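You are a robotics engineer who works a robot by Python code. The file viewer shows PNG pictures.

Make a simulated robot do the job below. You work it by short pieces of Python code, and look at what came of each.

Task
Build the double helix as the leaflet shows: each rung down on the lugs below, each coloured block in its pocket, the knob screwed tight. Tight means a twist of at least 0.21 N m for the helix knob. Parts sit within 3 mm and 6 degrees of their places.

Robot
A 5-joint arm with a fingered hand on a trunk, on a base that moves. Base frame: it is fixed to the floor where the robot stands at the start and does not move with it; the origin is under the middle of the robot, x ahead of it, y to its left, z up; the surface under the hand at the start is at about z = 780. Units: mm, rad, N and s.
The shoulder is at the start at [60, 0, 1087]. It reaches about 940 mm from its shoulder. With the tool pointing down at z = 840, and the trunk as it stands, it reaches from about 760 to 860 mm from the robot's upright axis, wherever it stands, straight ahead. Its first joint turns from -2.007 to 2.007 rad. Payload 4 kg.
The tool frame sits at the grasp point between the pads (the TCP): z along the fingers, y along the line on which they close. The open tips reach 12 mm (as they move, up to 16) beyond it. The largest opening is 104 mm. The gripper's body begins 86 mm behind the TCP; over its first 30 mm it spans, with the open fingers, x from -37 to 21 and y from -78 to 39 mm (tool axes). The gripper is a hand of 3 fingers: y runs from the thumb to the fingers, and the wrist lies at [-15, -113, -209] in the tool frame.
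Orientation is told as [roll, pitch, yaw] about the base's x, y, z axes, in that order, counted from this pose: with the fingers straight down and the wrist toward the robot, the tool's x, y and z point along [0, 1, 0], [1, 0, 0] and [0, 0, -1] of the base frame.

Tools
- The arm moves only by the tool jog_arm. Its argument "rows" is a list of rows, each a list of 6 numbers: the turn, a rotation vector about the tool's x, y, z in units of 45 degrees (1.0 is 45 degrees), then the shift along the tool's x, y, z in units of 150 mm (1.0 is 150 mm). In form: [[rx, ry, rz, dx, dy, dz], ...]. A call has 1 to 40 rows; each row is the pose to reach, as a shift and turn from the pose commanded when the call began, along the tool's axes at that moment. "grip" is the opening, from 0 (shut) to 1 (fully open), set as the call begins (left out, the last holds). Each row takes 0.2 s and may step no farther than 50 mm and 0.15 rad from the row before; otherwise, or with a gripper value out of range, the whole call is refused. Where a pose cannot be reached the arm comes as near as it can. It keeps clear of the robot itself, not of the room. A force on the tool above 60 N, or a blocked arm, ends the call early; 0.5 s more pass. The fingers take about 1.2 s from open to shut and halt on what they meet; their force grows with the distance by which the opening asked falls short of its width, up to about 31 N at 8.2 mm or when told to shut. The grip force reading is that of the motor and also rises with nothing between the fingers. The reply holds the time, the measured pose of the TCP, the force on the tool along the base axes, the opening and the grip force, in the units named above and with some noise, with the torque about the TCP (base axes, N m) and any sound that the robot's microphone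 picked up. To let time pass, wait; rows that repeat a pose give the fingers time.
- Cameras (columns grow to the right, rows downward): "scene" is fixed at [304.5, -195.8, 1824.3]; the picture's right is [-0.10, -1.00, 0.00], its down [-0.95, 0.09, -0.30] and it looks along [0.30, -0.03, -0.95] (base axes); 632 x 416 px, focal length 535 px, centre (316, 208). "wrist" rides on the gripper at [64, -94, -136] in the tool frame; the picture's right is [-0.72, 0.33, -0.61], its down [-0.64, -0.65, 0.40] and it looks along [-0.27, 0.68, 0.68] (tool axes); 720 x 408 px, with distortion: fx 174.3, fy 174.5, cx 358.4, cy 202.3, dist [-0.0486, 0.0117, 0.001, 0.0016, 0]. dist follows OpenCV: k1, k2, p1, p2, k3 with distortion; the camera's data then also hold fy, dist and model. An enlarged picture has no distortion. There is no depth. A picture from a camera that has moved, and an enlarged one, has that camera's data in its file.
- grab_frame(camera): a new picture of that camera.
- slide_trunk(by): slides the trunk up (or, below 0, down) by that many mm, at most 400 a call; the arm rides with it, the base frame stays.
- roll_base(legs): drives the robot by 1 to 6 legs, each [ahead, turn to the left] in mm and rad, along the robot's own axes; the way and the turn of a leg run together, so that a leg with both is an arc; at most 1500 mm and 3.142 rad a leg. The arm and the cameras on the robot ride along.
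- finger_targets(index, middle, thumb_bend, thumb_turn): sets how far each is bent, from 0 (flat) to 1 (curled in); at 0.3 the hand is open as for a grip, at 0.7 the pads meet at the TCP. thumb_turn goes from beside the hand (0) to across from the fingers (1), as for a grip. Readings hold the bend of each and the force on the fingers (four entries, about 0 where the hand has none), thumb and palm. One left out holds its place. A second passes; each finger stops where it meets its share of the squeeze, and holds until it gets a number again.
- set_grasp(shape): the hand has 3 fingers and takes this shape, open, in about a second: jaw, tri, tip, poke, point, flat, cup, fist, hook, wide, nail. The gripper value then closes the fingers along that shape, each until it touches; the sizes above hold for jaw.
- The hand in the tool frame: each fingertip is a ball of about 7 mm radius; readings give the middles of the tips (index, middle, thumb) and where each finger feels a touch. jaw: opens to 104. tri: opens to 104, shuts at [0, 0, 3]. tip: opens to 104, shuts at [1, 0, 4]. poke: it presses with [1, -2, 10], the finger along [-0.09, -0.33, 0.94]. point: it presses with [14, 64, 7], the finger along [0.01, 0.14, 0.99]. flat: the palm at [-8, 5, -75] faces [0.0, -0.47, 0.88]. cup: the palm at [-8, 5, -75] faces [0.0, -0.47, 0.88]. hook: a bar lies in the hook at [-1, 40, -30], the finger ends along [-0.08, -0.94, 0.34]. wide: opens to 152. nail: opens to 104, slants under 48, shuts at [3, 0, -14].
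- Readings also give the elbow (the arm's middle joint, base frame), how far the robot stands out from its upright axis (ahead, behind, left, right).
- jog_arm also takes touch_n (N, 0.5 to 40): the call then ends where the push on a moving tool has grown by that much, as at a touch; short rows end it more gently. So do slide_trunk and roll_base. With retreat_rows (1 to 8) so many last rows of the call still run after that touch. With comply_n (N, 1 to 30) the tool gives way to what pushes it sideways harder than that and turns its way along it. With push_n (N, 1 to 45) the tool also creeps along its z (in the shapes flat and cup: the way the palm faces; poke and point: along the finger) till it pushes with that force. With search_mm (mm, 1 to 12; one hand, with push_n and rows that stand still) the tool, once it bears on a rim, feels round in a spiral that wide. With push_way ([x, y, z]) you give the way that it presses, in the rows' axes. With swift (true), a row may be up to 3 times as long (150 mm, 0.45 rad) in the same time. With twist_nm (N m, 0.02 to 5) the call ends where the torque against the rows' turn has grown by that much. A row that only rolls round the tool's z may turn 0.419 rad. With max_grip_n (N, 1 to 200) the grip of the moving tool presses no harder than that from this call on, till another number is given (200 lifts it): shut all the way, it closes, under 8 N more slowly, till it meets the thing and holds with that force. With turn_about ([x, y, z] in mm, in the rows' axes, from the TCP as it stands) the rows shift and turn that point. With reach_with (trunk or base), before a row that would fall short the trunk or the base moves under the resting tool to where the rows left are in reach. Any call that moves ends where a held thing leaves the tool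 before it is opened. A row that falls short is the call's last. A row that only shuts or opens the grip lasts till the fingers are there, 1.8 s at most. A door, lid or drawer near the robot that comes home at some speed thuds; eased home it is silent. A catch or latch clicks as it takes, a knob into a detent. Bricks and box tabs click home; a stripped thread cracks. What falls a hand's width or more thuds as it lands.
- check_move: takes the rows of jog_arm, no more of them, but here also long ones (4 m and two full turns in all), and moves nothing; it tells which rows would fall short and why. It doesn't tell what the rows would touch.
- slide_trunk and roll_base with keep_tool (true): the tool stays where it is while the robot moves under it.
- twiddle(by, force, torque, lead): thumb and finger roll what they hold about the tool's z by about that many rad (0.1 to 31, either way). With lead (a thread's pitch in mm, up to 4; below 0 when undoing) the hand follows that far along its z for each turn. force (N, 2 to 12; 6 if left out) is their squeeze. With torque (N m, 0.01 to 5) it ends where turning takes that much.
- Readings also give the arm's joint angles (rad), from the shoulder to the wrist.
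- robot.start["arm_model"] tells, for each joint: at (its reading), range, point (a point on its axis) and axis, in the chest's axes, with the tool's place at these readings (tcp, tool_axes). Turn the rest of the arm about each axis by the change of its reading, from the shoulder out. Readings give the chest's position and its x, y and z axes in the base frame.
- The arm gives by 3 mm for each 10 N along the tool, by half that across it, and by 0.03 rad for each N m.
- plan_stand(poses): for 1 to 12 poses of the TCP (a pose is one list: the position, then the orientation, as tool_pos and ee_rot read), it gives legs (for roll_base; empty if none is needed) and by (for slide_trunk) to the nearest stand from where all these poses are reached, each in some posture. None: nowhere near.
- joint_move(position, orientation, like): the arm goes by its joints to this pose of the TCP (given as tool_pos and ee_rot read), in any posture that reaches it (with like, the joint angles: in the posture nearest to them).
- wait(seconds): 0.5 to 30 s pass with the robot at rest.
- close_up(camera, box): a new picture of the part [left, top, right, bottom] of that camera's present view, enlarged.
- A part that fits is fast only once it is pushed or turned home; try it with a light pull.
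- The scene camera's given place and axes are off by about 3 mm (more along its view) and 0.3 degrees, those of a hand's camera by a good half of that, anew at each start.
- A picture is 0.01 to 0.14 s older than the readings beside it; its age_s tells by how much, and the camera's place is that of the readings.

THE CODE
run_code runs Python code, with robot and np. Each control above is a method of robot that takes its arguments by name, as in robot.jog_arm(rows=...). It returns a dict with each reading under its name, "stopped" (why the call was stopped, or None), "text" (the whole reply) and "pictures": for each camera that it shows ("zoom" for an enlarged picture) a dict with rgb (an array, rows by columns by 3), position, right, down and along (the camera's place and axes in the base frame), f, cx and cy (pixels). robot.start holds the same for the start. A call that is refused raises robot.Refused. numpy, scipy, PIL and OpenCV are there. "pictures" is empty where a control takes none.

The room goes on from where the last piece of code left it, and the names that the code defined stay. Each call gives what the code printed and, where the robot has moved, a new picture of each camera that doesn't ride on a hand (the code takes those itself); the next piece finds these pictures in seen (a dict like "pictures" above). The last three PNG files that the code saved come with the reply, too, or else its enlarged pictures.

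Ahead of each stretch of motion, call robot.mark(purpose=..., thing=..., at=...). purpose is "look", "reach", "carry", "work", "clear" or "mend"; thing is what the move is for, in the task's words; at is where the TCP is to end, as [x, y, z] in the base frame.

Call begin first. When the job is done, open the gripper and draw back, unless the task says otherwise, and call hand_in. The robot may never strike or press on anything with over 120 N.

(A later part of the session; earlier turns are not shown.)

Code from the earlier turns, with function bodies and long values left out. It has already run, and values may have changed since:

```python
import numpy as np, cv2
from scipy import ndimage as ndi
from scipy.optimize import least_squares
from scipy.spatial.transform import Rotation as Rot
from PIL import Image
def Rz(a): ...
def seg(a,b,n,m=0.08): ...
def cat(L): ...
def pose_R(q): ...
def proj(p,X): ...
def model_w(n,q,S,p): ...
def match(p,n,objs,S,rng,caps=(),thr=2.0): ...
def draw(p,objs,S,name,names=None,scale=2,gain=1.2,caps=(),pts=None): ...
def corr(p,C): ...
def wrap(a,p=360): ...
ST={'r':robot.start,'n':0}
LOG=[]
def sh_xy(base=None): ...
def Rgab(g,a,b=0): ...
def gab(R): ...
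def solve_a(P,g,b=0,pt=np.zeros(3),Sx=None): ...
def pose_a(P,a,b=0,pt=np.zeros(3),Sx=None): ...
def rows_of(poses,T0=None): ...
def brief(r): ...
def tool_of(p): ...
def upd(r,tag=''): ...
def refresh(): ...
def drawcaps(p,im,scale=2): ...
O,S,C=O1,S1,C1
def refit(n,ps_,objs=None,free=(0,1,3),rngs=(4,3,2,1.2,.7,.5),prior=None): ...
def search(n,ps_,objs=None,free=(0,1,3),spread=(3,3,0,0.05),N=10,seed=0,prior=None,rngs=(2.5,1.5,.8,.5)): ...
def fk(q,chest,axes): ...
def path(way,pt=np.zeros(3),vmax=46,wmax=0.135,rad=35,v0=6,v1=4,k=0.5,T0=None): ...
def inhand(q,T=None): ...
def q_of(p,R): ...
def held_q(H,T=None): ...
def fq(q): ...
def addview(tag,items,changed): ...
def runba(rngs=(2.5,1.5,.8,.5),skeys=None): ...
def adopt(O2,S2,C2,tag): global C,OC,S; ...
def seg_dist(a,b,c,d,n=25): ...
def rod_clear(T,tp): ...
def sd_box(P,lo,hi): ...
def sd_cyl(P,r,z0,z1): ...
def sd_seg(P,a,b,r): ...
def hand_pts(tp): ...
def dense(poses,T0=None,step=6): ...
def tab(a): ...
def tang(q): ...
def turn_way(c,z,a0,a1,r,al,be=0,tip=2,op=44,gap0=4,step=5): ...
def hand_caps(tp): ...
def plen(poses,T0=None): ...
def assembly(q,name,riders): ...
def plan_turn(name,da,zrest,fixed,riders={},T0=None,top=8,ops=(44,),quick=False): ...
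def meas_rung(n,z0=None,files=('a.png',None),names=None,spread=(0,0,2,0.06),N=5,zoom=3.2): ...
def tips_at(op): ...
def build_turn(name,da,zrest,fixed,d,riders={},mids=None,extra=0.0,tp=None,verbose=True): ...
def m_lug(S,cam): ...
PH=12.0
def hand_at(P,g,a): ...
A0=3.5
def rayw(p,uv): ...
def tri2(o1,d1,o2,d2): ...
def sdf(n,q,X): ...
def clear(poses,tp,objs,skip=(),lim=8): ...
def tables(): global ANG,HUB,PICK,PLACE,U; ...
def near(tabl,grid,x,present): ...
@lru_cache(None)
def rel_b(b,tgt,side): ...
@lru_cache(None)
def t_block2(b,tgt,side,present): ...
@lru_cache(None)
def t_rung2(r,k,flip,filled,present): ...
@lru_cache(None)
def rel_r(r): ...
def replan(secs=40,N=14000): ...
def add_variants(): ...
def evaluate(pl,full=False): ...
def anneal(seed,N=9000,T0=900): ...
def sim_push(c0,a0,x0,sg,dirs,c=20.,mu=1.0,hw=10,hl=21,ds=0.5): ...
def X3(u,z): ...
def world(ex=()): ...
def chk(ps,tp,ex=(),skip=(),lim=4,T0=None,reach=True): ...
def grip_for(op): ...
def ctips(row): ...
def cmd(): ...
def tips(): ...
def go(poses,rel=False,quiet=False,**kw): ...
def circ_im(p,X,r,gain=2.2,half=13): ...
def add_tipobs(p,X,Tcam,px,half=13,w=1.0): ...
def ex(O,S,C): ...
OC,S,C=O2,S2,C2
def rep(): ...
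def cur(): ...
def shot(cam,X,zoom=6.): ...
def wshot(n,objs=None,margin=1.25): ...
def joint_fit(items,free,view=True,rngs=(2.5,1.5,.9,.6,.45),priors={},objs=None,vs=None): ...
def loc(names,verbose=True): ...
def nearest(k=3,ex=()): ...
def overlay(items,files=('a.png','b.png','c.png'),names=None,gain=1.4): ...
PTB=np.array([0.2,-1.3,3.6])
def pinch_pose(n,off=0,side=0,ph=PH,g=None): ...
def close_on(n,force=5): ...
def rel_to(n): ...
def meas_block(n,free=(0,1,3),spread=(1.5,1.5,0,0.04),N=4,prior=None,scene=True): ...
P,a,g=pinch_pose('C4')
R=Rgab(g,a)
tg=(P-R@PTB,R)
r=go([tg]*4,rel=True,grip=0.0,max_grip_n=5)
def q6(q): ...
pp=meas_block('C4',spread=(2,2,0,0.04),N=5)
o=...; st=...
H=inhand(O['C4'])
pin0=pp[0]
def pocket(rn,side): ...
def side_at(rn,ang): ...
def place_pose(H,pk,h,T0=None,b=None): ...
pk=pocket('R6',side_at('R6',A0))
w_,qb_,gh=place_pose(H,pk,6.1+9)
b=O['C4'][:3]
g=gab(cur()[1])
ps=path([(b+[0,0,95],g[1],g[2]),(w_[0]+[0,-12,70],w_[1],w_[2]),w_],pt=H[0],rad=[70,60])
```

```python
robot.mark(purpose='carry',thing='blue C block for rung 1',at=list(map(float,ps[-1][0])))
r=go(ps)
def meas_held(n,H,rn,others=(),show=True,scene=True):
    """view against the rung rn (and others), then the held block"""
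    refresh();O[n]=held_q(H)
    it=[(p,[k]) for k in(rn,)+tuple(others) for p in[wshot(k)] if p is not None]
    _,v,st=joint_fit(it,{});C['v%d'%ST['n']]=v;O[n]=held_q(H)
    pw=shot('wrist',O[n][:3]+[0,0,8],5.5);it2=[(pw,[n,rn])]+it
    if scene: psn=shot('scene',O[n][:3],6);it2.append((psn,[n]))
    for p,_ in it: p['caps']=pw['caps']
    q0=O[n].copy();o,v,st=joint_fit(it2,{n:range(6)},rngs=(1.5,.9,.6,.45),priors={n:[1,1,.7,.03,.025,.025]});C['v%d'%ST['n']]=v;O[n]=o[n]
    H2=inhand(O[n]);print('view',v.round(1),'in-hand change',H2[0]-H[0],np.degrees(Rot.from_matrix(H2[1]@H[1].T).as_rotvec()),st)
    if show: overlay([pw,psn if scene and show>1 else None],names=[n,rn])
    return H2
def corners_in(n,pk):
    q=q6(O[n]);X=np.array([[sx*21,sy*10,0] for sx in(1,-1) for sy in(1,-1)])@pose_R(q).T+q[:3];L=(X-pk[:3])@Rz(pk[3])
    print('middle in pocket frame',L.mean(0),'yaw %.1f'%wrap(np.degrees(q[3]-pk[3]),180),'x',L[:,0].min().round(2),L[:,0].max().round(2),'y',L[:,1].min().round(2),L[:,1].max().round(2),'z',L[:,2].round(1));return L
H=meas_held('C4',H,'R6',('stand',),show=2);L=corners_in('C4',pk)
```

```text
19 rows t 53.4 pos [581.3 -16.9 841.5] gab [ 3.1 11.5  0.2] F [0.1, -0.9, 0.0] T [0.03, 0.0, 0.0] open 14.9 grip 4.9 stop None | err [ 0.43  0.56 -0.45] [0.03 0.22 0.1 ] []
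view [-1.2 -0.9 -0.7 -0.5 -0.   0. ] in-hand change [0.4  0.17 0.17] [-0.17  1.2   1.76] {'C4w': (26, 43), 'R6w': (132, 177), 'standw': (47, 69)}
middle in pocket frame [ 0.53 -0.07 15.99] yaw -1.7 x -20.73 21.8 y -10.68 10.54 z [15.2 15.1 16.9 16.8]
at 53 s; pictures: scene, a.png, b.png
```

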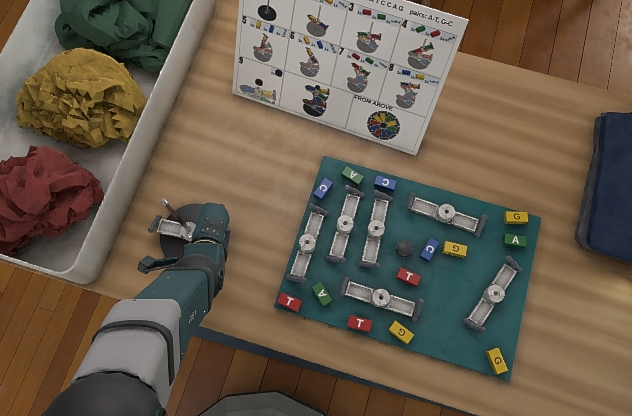

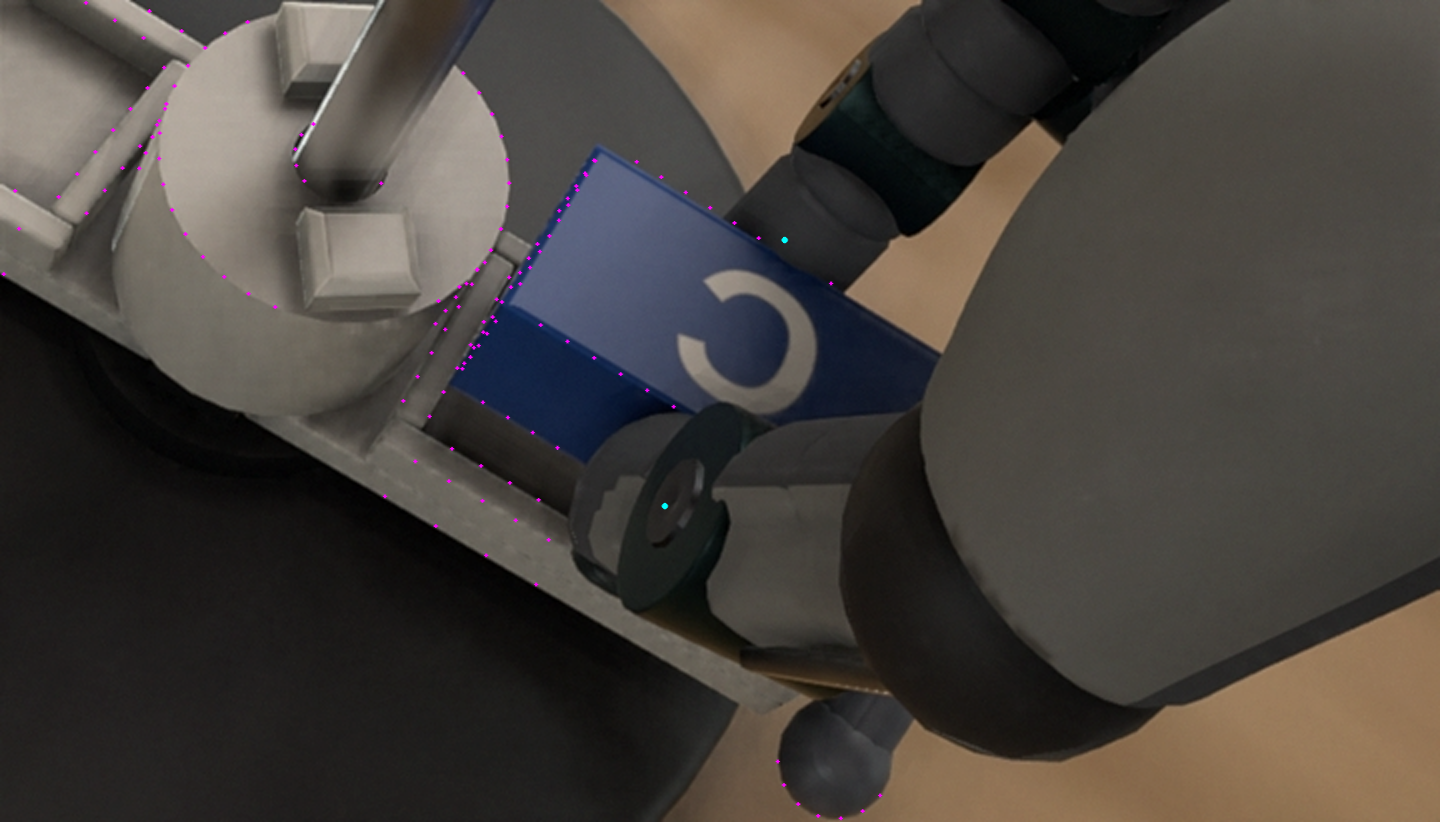

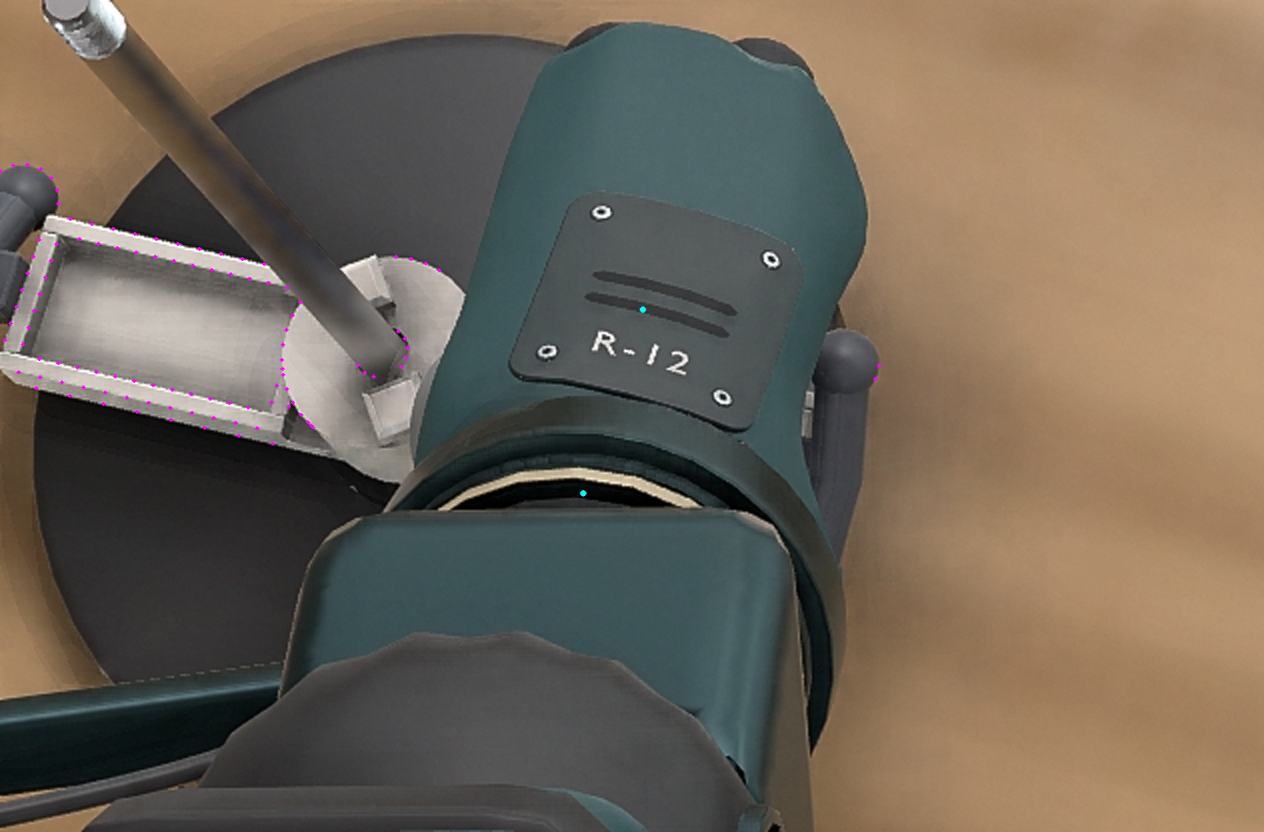

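```python
src8=r'''
TPL={}
model_w0=model_w if 'model_w0' not in globals() else model_w0
def model_w(n,q,S,p):
    if n in TPL and p.get('cam')=='wrist':
        R=pose_R(q);P,T=TPL[n];return P@R.T+q[:3],T@R.T
    return model_w0(n,q,S,p)
def colmask(rgb,c):
    f=cv2.GaussianBlur(rgb.astype(np.float32),(0,0),0.8)+3;r,g,b=f[...,0],f[...,1],f[...,2]
    if c=='C': return (b>1.25*g)&(b>1.35*r)
    if c=='T': return (r>1.55*g)&(r>1.55*b)&(g<1.3*b)
    if c=='A': return (g>1.25*b)&(g>1.15*r)
    return (r>1.7*b)&(g>1.5*b)&(g>0.72*r)
def make_tpl(n,p,q):
    TPL.pop(n,None);pc=corr(p,C);q=q6(q);R=pose_R(q);l,w,h=S['bl']/2,S['bw']/2,S['bh'];L=[]
    for z in(h,0):
        for s in(1,-1): L+=[seg((-l,s*w,z),(l,s*w,z),36,0.04),seg((s*l,-w,z),(s*l,w,z),16,0.08)]
    for s in(1,-1):
        for t in(1,-1): L.append(seg((s*l,t*w,0),(s*l,t*w,h),10,0.12))
    P,T=cat(L);TPL[n]=(P,T);cm=colmask(p['rgb'],n[0]);idx,uv,nr,wt=match(pc,n,{n:q},S,0.6,(),thr=1.2)
    X=P[idx]@R.T+q[:3];ppm=pc['f']/((X-pc['position'])@pc['along']);c=proj(pc,q[:3]+R@[0,0,h/2])[0]
    sg=np.sign(((c-uv)*nr).sum(1))[:,None];Hh,Ww=cm.shape
    at=lambda u:cm[np.clip(u[:,1].astype(int),0,Hh-1),np.clip(u[:,0].astype(int),0,Ww-1)]
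    ok=at(uv+sg*nr*ppm[:,None]*0.9)&at(uv+sg*nr*ppm[:,None]*0.45)
    d=((uv-proj(pc,X))*nr).sum(1)/ppm;X=X+d[:,None]*(nr[:,:1]*pc['right']+nr[:,1:]*pc['down'])
    P1=((X-q[:3])@R)[ok];T1=T[idx][ok]
    # letter outline from a top view of the face
    res=0.08;xs=np.arange(-9,9,res);ys=np.arange(-8.5,8.5,res);Xg,Yg=np.meshgrid(xs,ys);G=np.stack([Xg,Yg,0*Xg+h],-1).reshape(-1,3)@R.T+q[:3]
    u=proj(pc,G).reshape(len(ys),len(xs),2).astype(np.float32)-0.5;top=cv2.remap(p['rgb'],u[...,0],u[...,1],cv2.INTER_LINEAR)
    cmt=colmask(top,n[0]);gr=cv2.GaussianBlur(np.sqrt(top[...,1].astype(np.float32)+6),(0,0),1.5)
    face=np.median(gr[cmt]);ink=np.percentile(gr[30:-30,30:-30],3 if n[0]=='G' else 97);m=((gr-face)/(ink-face)>0.5).astype(np.uint8);P2=[];T2=[]
    near_face=ndi.binary_dilation(ndi.binary_erosion(cmt,iterations=3),iterations=9)
    for cc in cv2.findContours(m,cv2.RETR_LIST,cv2.CHAIN_APPROX_NONE)[0]:
        cc=cc[:,0].astype(float)
        if len(cc)<60: continue
        sm=ndi.gaussian_filter1d(cc,2.5,axis=0,mode='wrap');t=np.roll(sm,-3,0)-np.roll(sm,3,0);t/=np.linalg.norm(t,axis=1)[:,None]+1e-9
        cur_=(np.roll(t,-5,0)*np.roll(t,5,0)).sum(1)
        for i in range(0,len(cc),14):
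            x,y=xs[0]+sm[i,0]*res,ys[0]+sm[i,1]*res
            if cur_[i]>0.9 and abs(x)<7.5 and abs(y)<7.3 and near_face[int(cc[i,1]),int(cc[i,0])]: P2.append([x,y,h]);T2.append([t[i,0],t[i,1],0])
    if len(P2)>5:
        P2=np.array(P2);T2=np.array(T2);TPL[n]=(P2,T2);idx,uv,nr,wt=match(pc,n,{n:q},S,0.4,(),thr=3);X=P2[idx]@R.T+q[:3];ppm=pc['f']/((X-pc['position'])@pc['along'])
        d=((uv-proj(pc,X))*nr).sum(1)/ppm;X=X+d[:,None]*(nr[:,:1]*pc['right']+nr[:,1:]*pc['down'])
        P1=np.r_[P1,(X-q[:3])@R];T1=np.r_[T1,T2[idx]]
    TPL[n]=(P1,T1);return len(P1),len(P2)
match0=match if 'match0' not in globals() else match0
def match(p,n,objs,S,rng,caps=(),thr=2.0):
    if n in TPL and p.get('cam')=='wrist' and len(objs)>1: return match0(p,n,{n:objs[n]},dict(S,bl=S['bl']-1.6,bw=S['bw']-1.6,bh=0.01),rng,(),1.2)
    if n in TPL and p.get('cam')=='wrist': return match0(p,n,objs,S if len(TPL[n][0])==248 else dict(S,bh=0.01,bl=1,bw=1),rng,caps,thr)
    return match0(p,n,objs,S,rng,caps,thr)
def draw_tpl(p,n,name,gain=1.8,others=()):
    pc=corr(p,C);im=draw(pc,O,S,None,names=list(others),caps=p['caps'],gain=gain)
    for u in proj(pc,model_w(n,q6(O[n]),S,pc)[0])*2-0.5: cv2.circle(im,(int(u[0]*16),int(u[1]*16)),22,(255,255,0),-1,cv2.LINE_AA,4)
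    Image.fromarray(im).save(name)
def meas_held(n,H,rn,others=(),show='a.png'):
    refresh();O[n]=held_q(H)
    it=[(p,[k]) for k in(rn,)+tuple(others) for p in[wshot(k)] if p is not None]
    pw=shot('wrist',O[n][:3]+[0,0,8],5.5)
    _,v,st=joint_fit(it+[(pw,[rn])],{});C['v%d'%ST['n']]=v;O[n]=held_q(H)
    o,_,st2=joint_fit([(pw,[n])],{n:range(6)},view=False,rngs=(1.6,1.0,.6,.4,.35),priors={n:[.8,.8,.5,.03,.025,.025]});O[n]=o[n]
    H2=inhand(O[n]);print('view',v.round(1),'in-hand change',H2[0]-H[0],np.degrees(Rot.from_matrix(H2[1]@H[1].T).as_rotvec()),st,st2)
    if show: draw_tpl(pw,n,show,others=[rn])
    return H2
'''
open('mot6.py','w').write(src8);exec(src8)
q0=np.r_[331.27,-438.88,789.08,np.radians([10.65,-0.07,0.29])]
v0=C[pin0['view']];Tp=tool_of(pin0);Q=Rot.from_rotvec(v0[:3]/1000).as_matrix();Tp=(pin0['position']+v0[3:]+Q@(Tp[0]-pin0['position']),Q@Tp[1]);H=inhand(q0,Tp)
print(make_tpl('C4',pin0,q0));O['C4']=q0;draw_tpl(pin0,'C4','b.png')
H=meas_held('C4',H,'R6',('stand',));L=corners_in('C4',pk)
```

```text
(165, 49)
view [-1.2 -0.9 -0.7 -0.5 -0.   0.1] in-hand change [-0.03  0.08  0.49] [ 0.   -1.6   3.72] {'R6w': (79, 92), 'standw': (47, 70)} {'C4w': (135, 158)}
middle in pocket frame [ 0.19 -0.01 15.61] yaw -3.5 x -21.31 21.7 y -11.27 11.25 z [13.9 13.6 17.6 17.3]
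at 53 s; pictures: b.png, a.png
```

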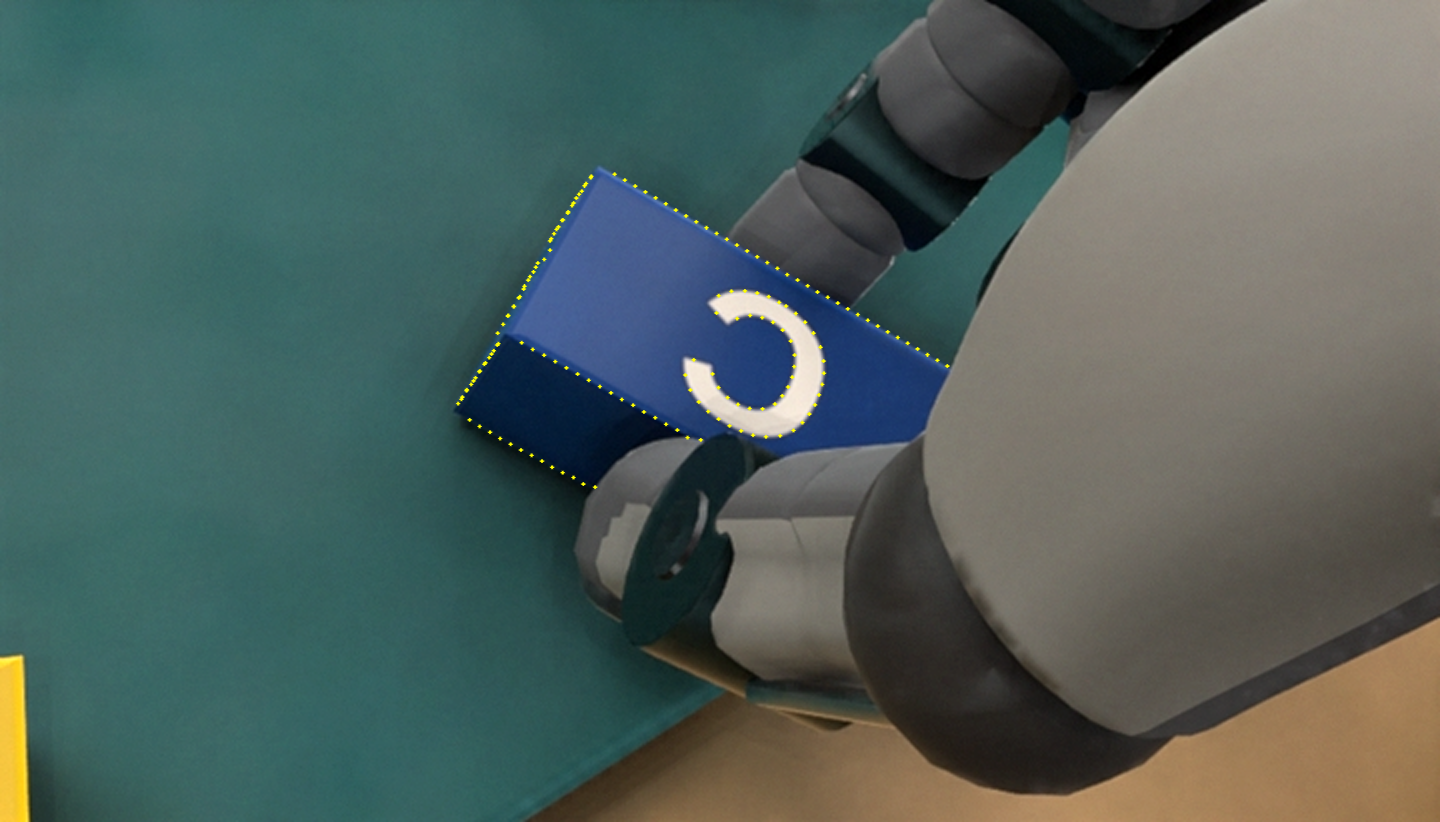

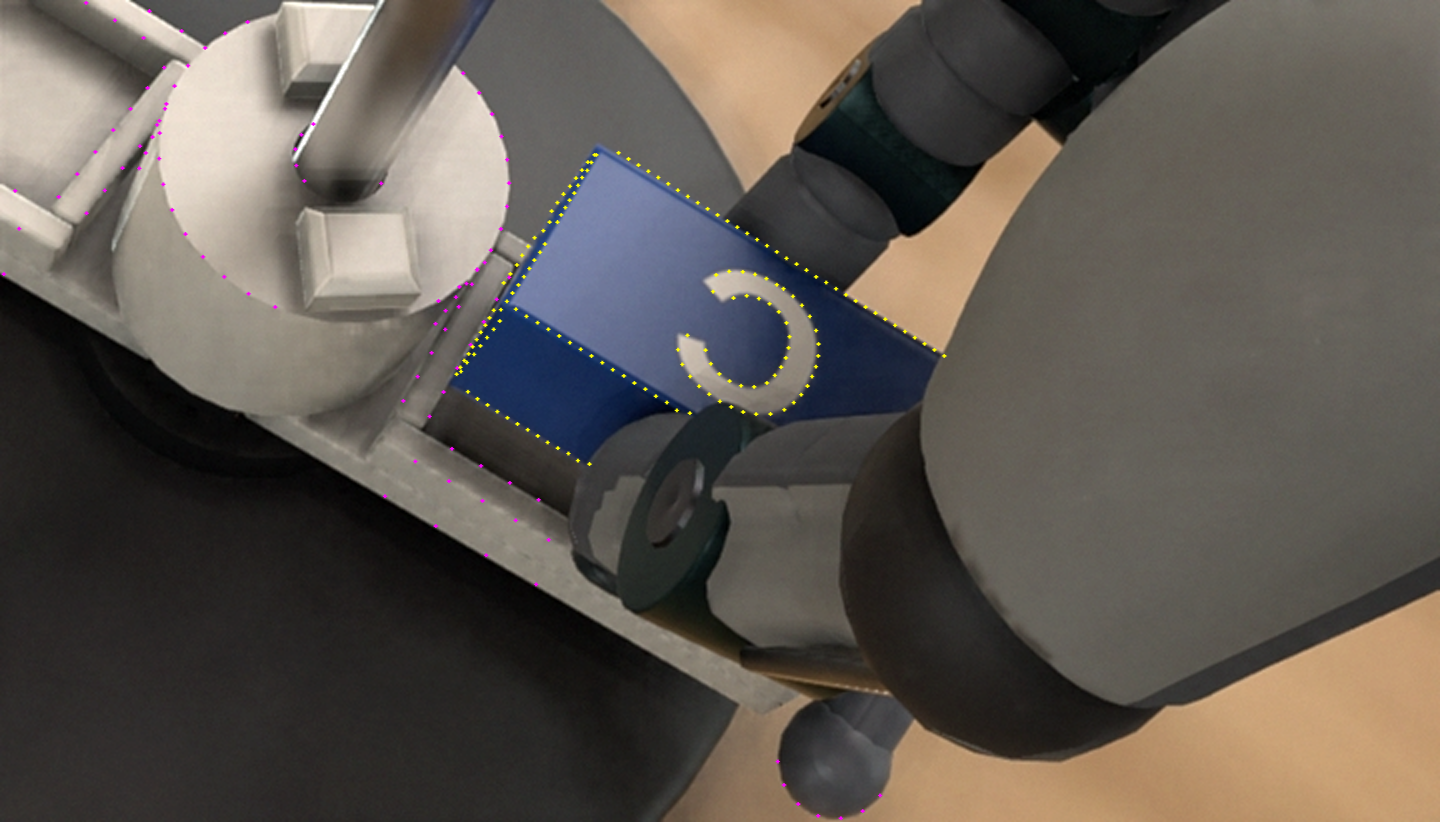

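```python
print(tips())
w_,qb_,gh=place_pose(H,pk,6.1+1.5);print(w_,fq(qb_),gh)
ps=path([w_],pt=H[0],vmax=5,v0=4,v1=2.5);chk(ps,tips(),ex=('C4',),skip={('th3','R6'),('ix3','R6')},lim=6)
r=go(ps,rel=True)
H=meas_held('C4',H,'R6',('stand',));L=corners_in('C4',pk)
```

```text
[[  1.09  14.18   3.93]
 [ -9.06  -1.99 -57.15]
 [  1.14 -17.21   3.02]]
(array([580.8 , -16.73, 820.79]), 8.855521783184386, np.float64(-0.6219831151436144)) [580.8  -16.73 820.79  71.15  -7.15   2.44] 6.810467354086782
6 rows; every row is in reach ; gaps {}
6 rows t 54.9 pos [581.8 -17.6 837.5] gab [ 6.7  8.9 -0.9] F [0.2, 0.6, -0.8] T [-0.01, -0.04, 0.0] open 15.6 grip 4.4 stop None | err [ 0.83 -1.52 -0.07] [-0.07 -0.09 -0.01] []
view [-0.8 -1.2 -0.1 -0.3  0.5  0.2] in-hand change [-0.6  -0.29 -0.26] [ 2.19 -0.37 -2.86] {'R6w': (69, 81), 'standw': (47, 73)} {'C4w': (140, 163)}
middle in pocket frame [-1.77 -0.84 10.82] yaw 3.2 x -23.07 19.54 y -12.04 10.36 z [ 8.1  7.6 14.  13.5]
at 55 s; pictures: scene, a.png
```

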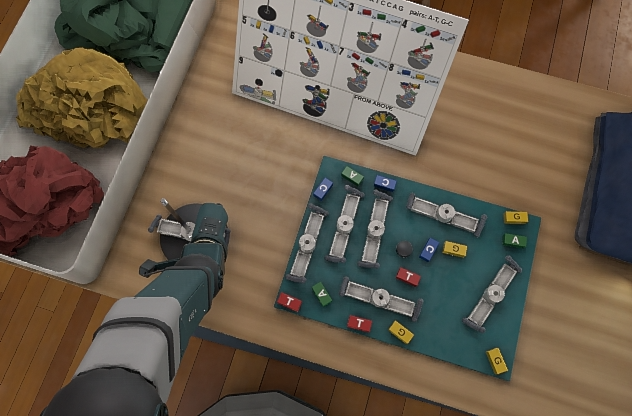

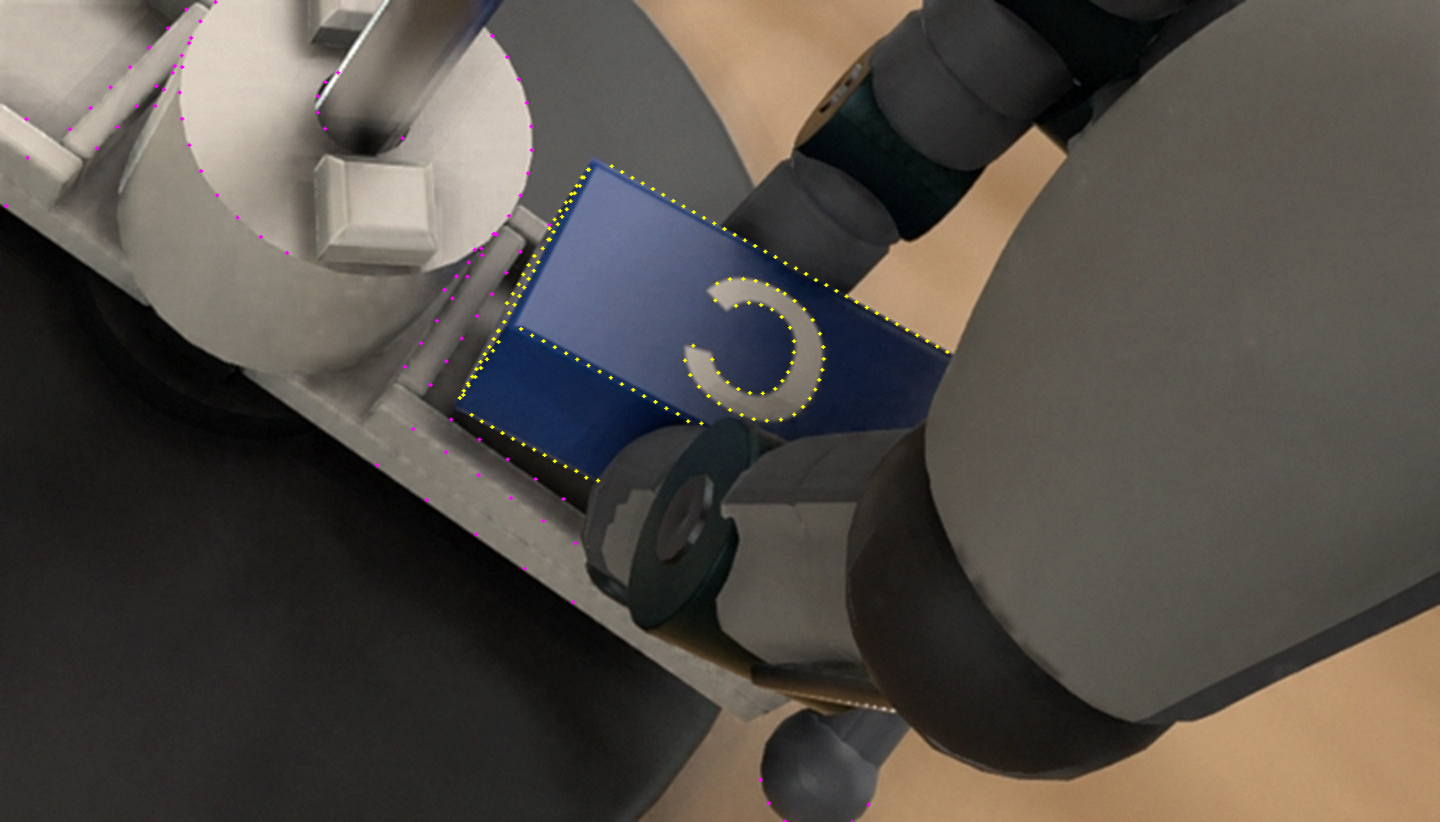

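```python
print(tips(),ST['r']['bend'],ST['r']['finger forces'])
for l in LOG[-4:]: print(l[1]['t'],l[1]['bend'],l[1]['opening'],l[1]['grip_force'],l[1]['finger forces'],l[1].get('touch'))
for i in range(3):
    H=meas_held('C4',H,'R6',(),show=None)
ST['cmd_n']=-1;print(tips())
```

```text
[[  1.25  14.02   4.11]
 [ -8.87  -2.09 -57.13]
 [  0.01 -17.05   2.99]] [0.64, 0.99, 0.63, 1.0] [4.4, 0.0, 0.0, 0.0, 4.3, 0.0]
48.0 [0.55, 0.93, 0.56, 1.0] 34.2 0.1 [0.1, 0.1, 0.0, 0.0, 0.0, 0.0] None
49.3 [0.64, 0.95, 0.62, 1.0] 17.6 5.6 [3.8, 0.0, 0.0, 0.1, 3.7, 0.0] [[0.6, 9.3, 3.9], None, [0.1, -11.6, 2.1]]
53.4 [0.64, 0.99, 0.63, 1.0] 14.9 4.9 [4.2, 0.0, 0.0, 0.0, 4.2, 0.0] [[0.3, 8.9, 4.2], None, [0.9, -11.1, 2.1]]
54.9 [0.64, 0.99, 0.63, 1.0] 15.6 4.4 [4.4, 0.0, 0.0, 0.0, 4.3, 0.0] [[0.2, 9.1, 4.2], None, [0.0, -11.6, 2.8]]
view [-0.4 -0.2 -0.1 -0.1  0.4  0.2] in-hand change [ 0.   -0.15 -0.01] [0.77 0.   0.23] {'R6w': (65, 81)} {'C4w': (143, 160)}
view [-0.4 -0.2 -0.4 -0.1  0.4  0.2] in-hand change [-0.01 -0.02  0.01] [ 0.26 -0.05  0.08] {'R6w': (69, 84)} {'C4w': (141, 164)}
view [-0.4 -0.2 -0.3 -0.1  0.4  0.2] in-hand change [0.   0.   0.01] [ 0.02  0.02 -0.01] {'R6w': (70, 84)} {'C4w': (147, 164)}
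[[  1.25  14.02   4.11]
 [ -8.87  -2.09 -57.13]
 [  0.01 -17.05   2.99]]
at 55 s; pictures: scene, 313_zoom.png, 315_zoom.png, 316_zoom.png
```

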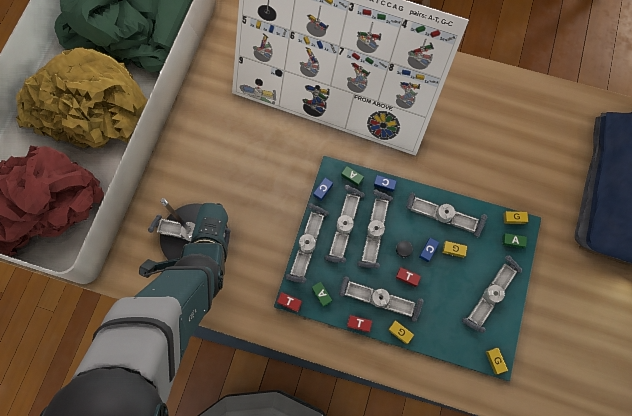

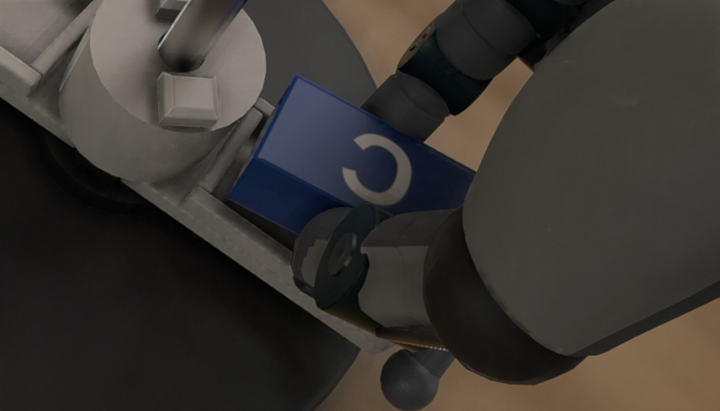

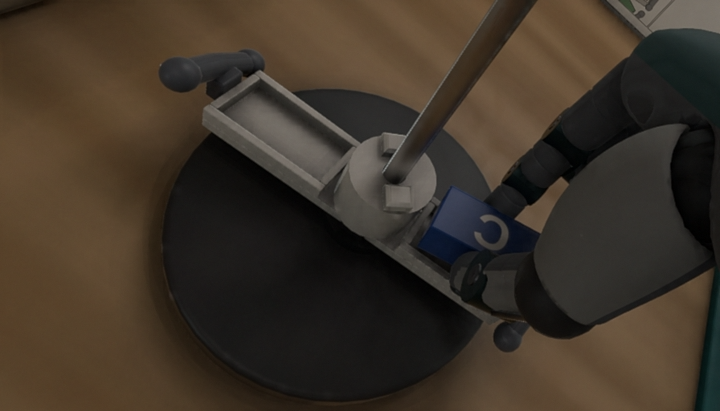

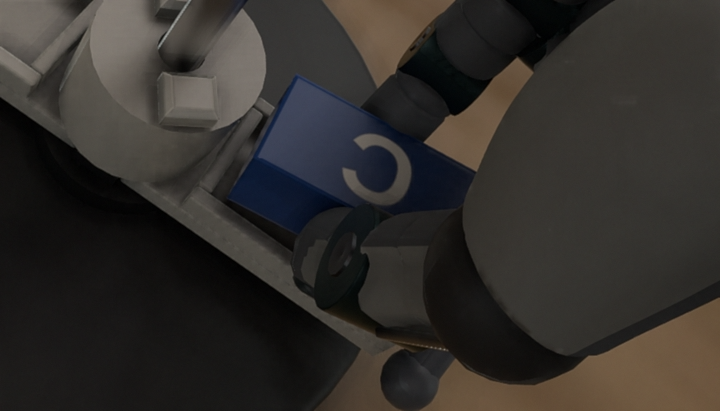

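```python
JI=[0,1,3,5,6]
def chest(): r=ST['r'];return np.array(r['chest position'],float),np.array(r['chest axes'],float)
def ik(T,q0=None):
    q0=np.array(ST['r']['joint angles'] if q0 is None else q0,float);ch,ax=chest()
    def f(x):
        q=q0.copy();q[JI]+=x;p,R=fk(q,ch,ax);return np.r_[p-T[0],Rot.from_matrix(R@T[1].T).as_rotvec()*100]
    q=q0.copy();r=least_squares(f,np.zeros(5));q[JI]+=r.x;return q
JLOG=[]
def jerr(tag=''):
    qc=ik(cmd()[:2]);qa=ik(rep());qt=ik(cur());m=np.array(ST['r']['joint angles'])
    JLOG.append((ST['n'],qc,qa,qt));d=(qc-JLOG[-2][1])[JI]*1000 if len(JLOG)>1 else np.zeros(5)
    print('joints: moved',d.round(1),'rep-cmd',((qa-qc)[JI]*1000).round(1),'true-cmd',((qt-qc)[JI]*1000).round(1),'enc-cmd',((m-qc)[JI]*1000).round(1),'| rep-cmd xyz',rep()[0]-cmd()[0])
jerr()
for l in LOG[-8:]: print(l[1]['t'],l[1]['joint angles'],l[1]['chest position'])
L=corners_in('C4',pk)
w_,qb_,gh=place_pose(H,pk,6.1+0.8);print(w_,fq(qb_),gh);tg=pose_a(w_[0],w_[1],w_[2],H[0]);print(((ik(tg)-ik(cur()))[JI]*1000).round(1))
```

```text
joints: moved [0. 0. 0. 0. 0.] rep-cmd [ 2.1  2.4 -4.3  3.2 -3.5] true-cmd [ 1.5  1.6 -3.7  3.2 -3. ] enc-cmd [ 0.3 -3.2  2.4 -0.6 -0.8] | rep-cmd xyz [ 0.84 -1.28 -0.41]
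34.4 [0.028, 0.644, 0.0, 2.204, 0.0, -0.517, 0.764] [-0.9, 0.8, 1087.0]
40.5 [0.094, 0.695, 0.0, 2.272, 0.0, -0.824, 0.342] [-0.9, 0.8, 1087.0]
44.7 [1.1, 0.691, 0.0, 2.094, 0.0, -0.314, 0.312] [-0.9, 0.5, 1087.0]
46.1 [1.045, 0.654, 0.0, 2.169, 0.0, -0.356, 0.309] [-1.0, 0.7, 1087.0]
48.0 [1.077, 0.684, 0.0, 2.149, 0.0, -0.387, 0.466] [-1.0, 0.6, 1087.0]
49.3 [1.073, 0.675, 0.0, 2.152, 0.0, -0.374, 0.41] [-1.0, 0.7, 1087.0]
53.4 [0.082, 0.576, 0.0, 2.136, 0.0, -0.239, 0.326] [-0.8, 0.8, 1087.0]
54.9 [0.079, 0.59, 0.0, 2.129, 0.0, -0.253, 0.25] [-0.9, 0.8, 1087.0]
middle in pocket frame [-1.77 -0.69 10.7 ] yaw 3.2 x -23.05 19.5 y -11.89 10.51 z [ 8.2  7.3 14.1 13.2]
(array([580.81, -16.7 , 819.13]), 11.978186204266274, np.float64(-3.4131425851504824)) [580.81 -16.7  819.13  71.15  -4.65   1.59] 3.606201455584852
[   2.     7.6   43.4 -108.7   67.6]
at 55 s; pictures: none, as the robot has not moved
```

```python
w_,qb_,gh=place_pose(H,pk,6.1+0.8,b=-0.5);print(w_,fq(qb_),gh)
ps=path([w_],pt=H[0],vmax=5,v0=6,v1=4)
r=go(ps,rel=True)
H=meas_held('C4',H,'R6',('stand',));L=corners_in('C4',pk);jerr();print(tips()[[0,2]],r['fingertips'])
```

```text
(array([580.81, -16.71, 819.32]), 11.436499036191181, -0.5) [580.81 -16.71 819.32  71.01  -4.19   4.53] 3.360650557987924
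6 rows t 56.6 pos [582.  -15.6 835. ] gab [ 3.3 11.6 -0.4] F [-0.4, -0.5, -0.4] T [0.0, 0.0, 0.01] open 15.6 grip 4.6 stop None | err [-1.47  0.74  0.31] [0.1  0.02 0.06] []
view [-0.5 -1.4 -0.6  0.3  0.6 -0.6] in-hand change [-0.54  0.08 -0.1 ] [-0.64 -1.56  1.12] {'R6w': (72, 85), 'standw': (45, 70)} {'C4w': (143, 158)}
middle in pocket frame [0.08 1.22 8.74] yaw -1.4 x -21.04 21.2 y -9.22 11.67 z [ 6.7  5.8 11.7 10.8]
joints: moved [  2.5   4.6   9.4 -20.4  73.1] rep-cmd [ 0.3 -1.2  1.4  1.6 -1.9] true-cmd [-0.5  0.7  0.6 -1.  -1. ] enc-cmd [-2.2 -2.8  5.9 -1.2  2.2] | rep-cmd xyz [-0.75 -0.17  0.  ]
[[  0.9   13.97   4.04]
 [ -0.15 -17.02   3.03]] [[1.3, 14.3, 3.8], [-9.1, -1.8, -57.4], [-0.7, -16.5, 2.8]]
at 57 s; pictures: scene, a.png
```

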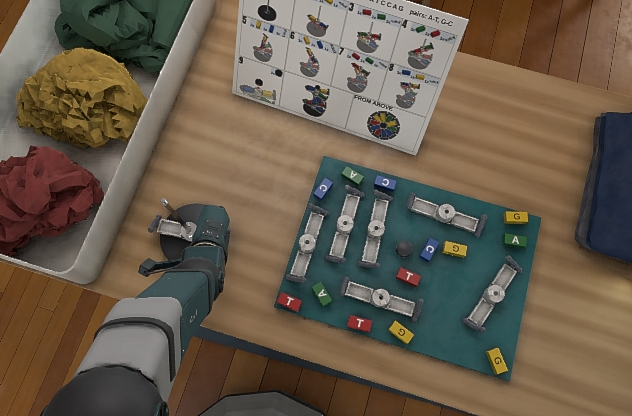

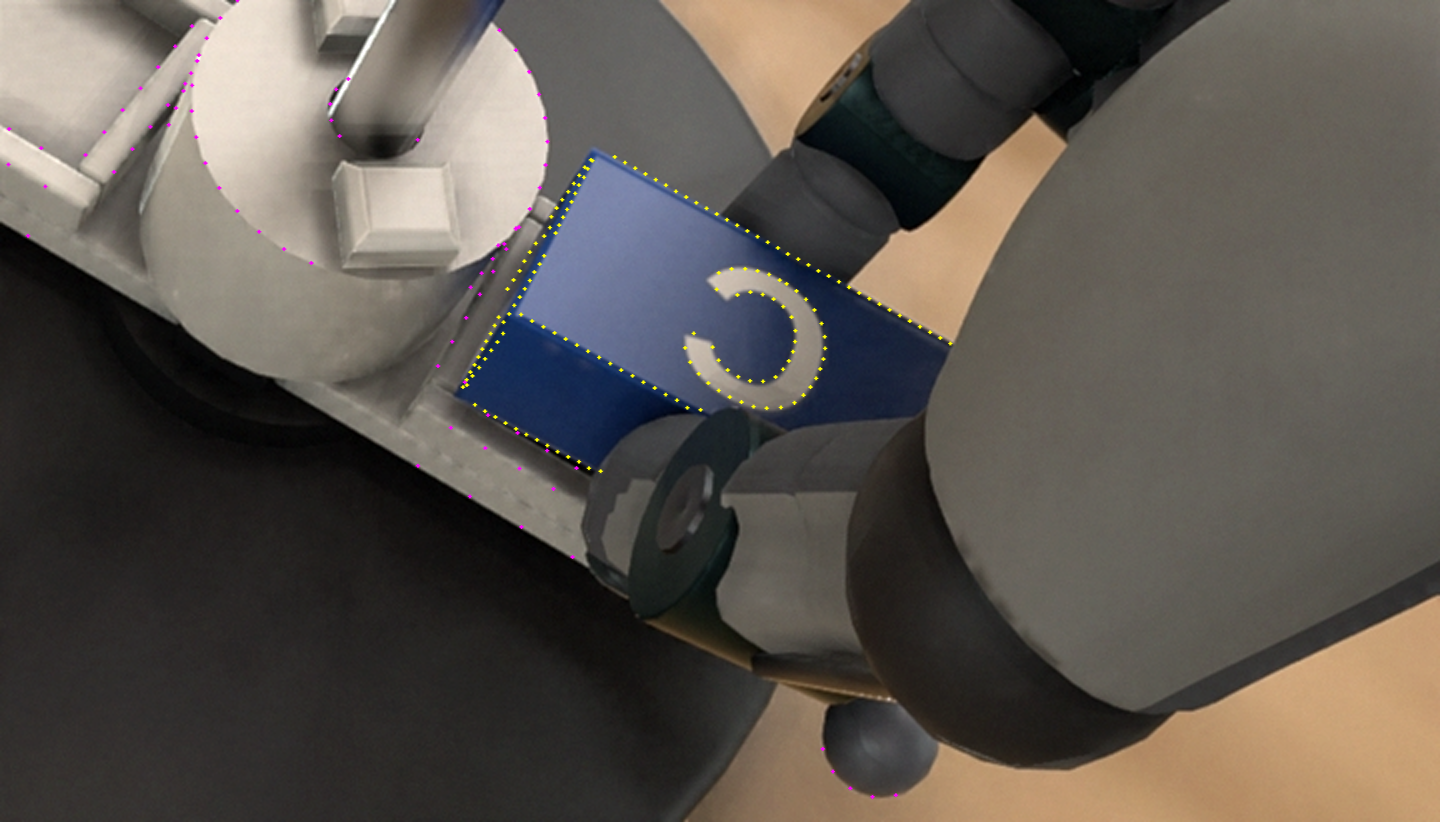

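```python
def go(poses,rel=False,quiet=False,**kw):
    """rel True: from the measured pose; False: from the commanded pose; a number: that share of the present offset is kept"""
    c=cmd();T=cur();k=float(rel)
    T0=(c[0]+k*(T[0]-c[0]),Rot.from_rotvec(k*Rot.from_matrix(T[1]@c[1].T).as_rotvec()).as_matrix()@c[1])
    r=upd(robot.jog_arm(rows=rows_of(poses,T0),**kw),'jog');p,R=cur()
    extra=[l for l in r['text'].split('\n') if not any(l.startswith(k+':') for k in robot.start) and l.strip() and not l.startswith(('joints allow','touch:','stopped in'))]
    e=p-poses[-1][0]
    if not quiet: print(len(poses),'rows',brief(r),'| err',e,extra)
    return r
T=cur();d=Rz(pk[3])@[-0.45,-1.0,0]
ps=[(T[0]+d*f+[0,0,-z],T[1]) for f,z in((0.8,0),(1,1.0),(1,2.6),(1,4.2),(1,5.2))]
r=go(ps,rel=0.7,touch_n=4)
H=meas_held('C4',H,'R6',('stand',));L=corners_in('C4',pk);jerr();print(tips()[[0,2]])
```

```text
5 rows t 57.9 pos [582.8 -16.8 829.1] gab [ 3.3 11.6 -0.5] F [0.3, -0.7, 0.0] T [-0.03, 0.01, 0.0] open 14.9 grip 5.1 stop None | err [-0.36  0.9  -0.52] []
view [-2.6 -0.1  2.8  0.2 -1.1  0.1] in-hand change [ 0.21 -0.3   0.19] [-1.03  0.61  1.61] {'R6w': (52, 70), 'standw': (25, 69)} {'C4w': (138, 155)}
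middle in pocket frame [-0.48  0.35  3.13] yaw -3.1 x -21.88 20.92 y -10.72 11.41 z [1.1 0.5 5.8 5.1]
joints: moved [  0.9  16.5  -5.8 -10.6  -1.4] rep-cmd [-1.9  0.7  0.7  0.5  1.8] true-cmd [ 0.1  0.7 -1.   1.9 -3.7] enc-cmd [-2.1 -3.3  5.7 -2.7  2.6] | rep-cmd xyz [-0.58  1.12 -0.62]
[[  1.11  13.91   3.95]
 [  0.12 -16.88   2.84]]
at 58 s; pictures: scene, a.png
```

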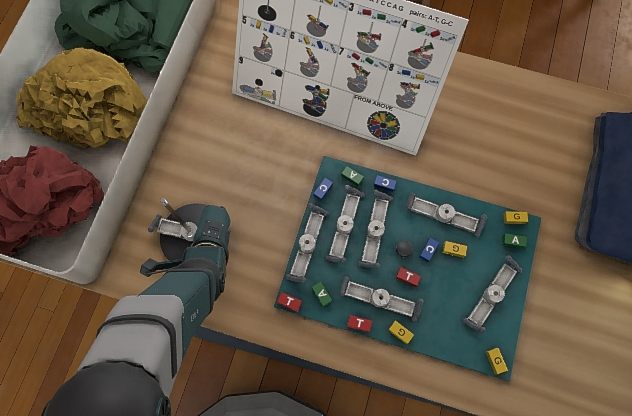

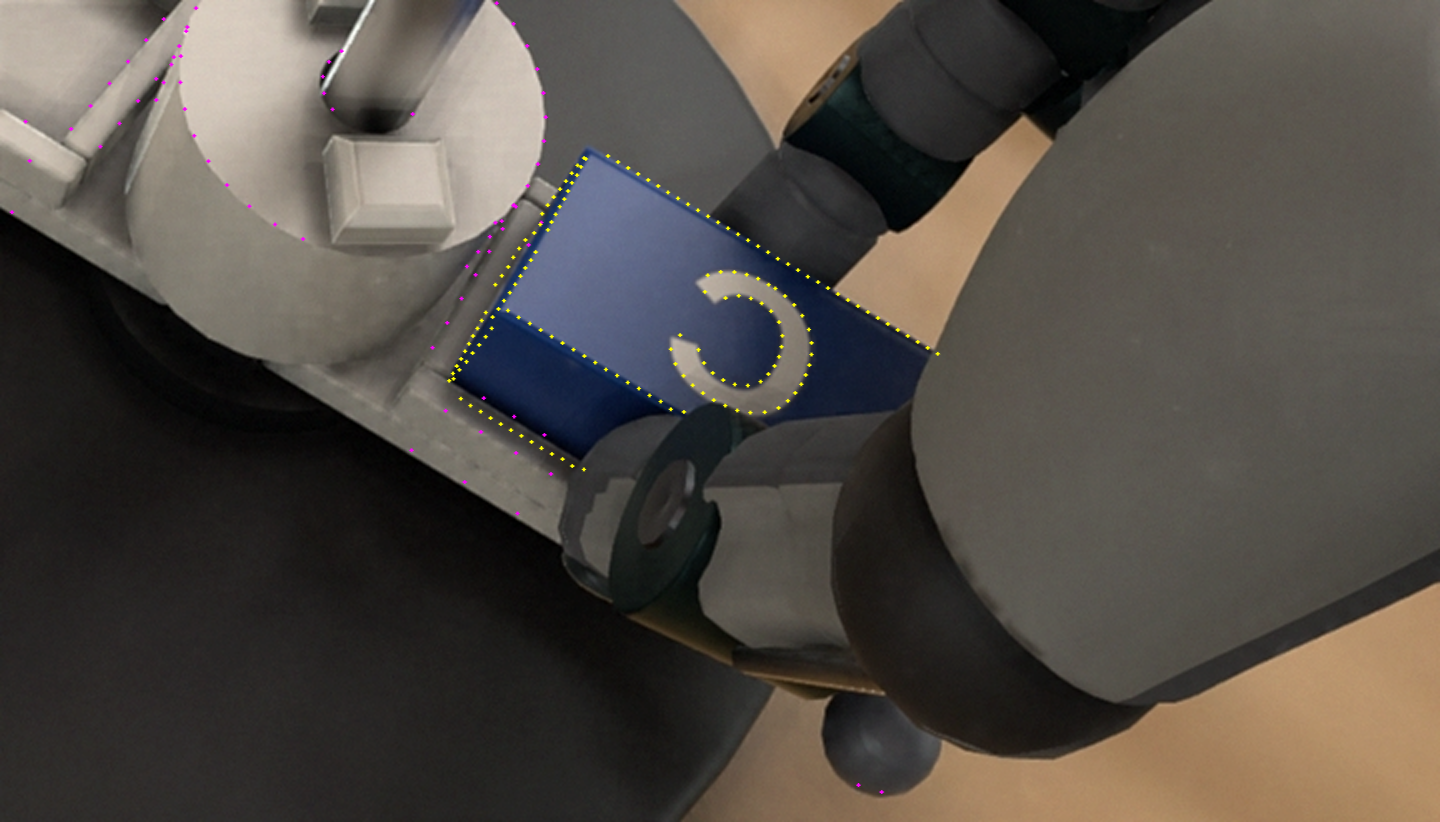

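```python
T=cur()
robot.mark(purpose='clear',thing='blue C block for rung 1',at=list(map(float,T[0]+[0,0,-1.0])))
r=go([(T[0]+[0,0,-1.0],T[1])]*3,rel=True,grip=0.32)
def check_seated(n,rn,pk_side,others=('stand',),files=('a.png',None),free_rung=(0,1,3)):
    TPL.pop(n,None);refresh();pk=pocket(rn,pk_side);O[n]=np.r_[pk,0,0]
    it=[(p,[k]) for k in(rn,)+tuple(others) for p in[wshot(k)] if p is not None];pw=shot('wrist',O[n][:3]+[0,0,8],5);psn=shot('scene',O[rn][:3],4.8)
    q0=O[rn].copy();o,v,st=joint_fit(it+[(pw,[rn]),(psn,[rn])],{rn:free_rung},rngs=(2,1.2,.7,.45));C['v%d'%ST['n']]=v;O[rn]=o[rn];pk=pocket(rn,pk_side);O[n]=np.r_[pk,0,0]
    o,_,st2=joint_fit([(pw,[n]),(psn,[n])],{n:range(6)},view=False,rngs=(1.5,1,.6,.45),priors={n:[1,1,1,.04,.04,.04]});O[n]=o[n]
    print(rn,'moved',fq(O[rn]-q0),'angle %.1f'%tang(O[rn]),st,st2);corners_in(n,pk);overlay([pw,psn],files=files,names=[n,rn],gain=1.7)
check_seated('C4','R6',side_at('R6',A0))
```

```text
3 rows t 59.0 pos [580.8 -15.9 829.3] gab [ 3.4 11.6 -0.5] F [-0.3, 0.2, -0.6] T [-0.03, 0.03, 0.0] open 32.0 grip 0.0 stop None | err [-0.82  1.99 -0.72] ['mean force: [-0.25, -0.25, 0.16]']
R6 moved [-0.01  0.19  0.   -0.59] angle -176.8 {'R6w': (73, 85), 'standw': (41, 68), 'R6s': (107, 122)} {'C4w': (27, 32)}
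middle in pocket frame [-0.36 -0.42  0.15] yaw 0.1 x -21.37 20.66 y -10.45 9.6 z [ 0.9  0.2  0.1 -0.6]
at 59 s; pictures: scene, a.png
```

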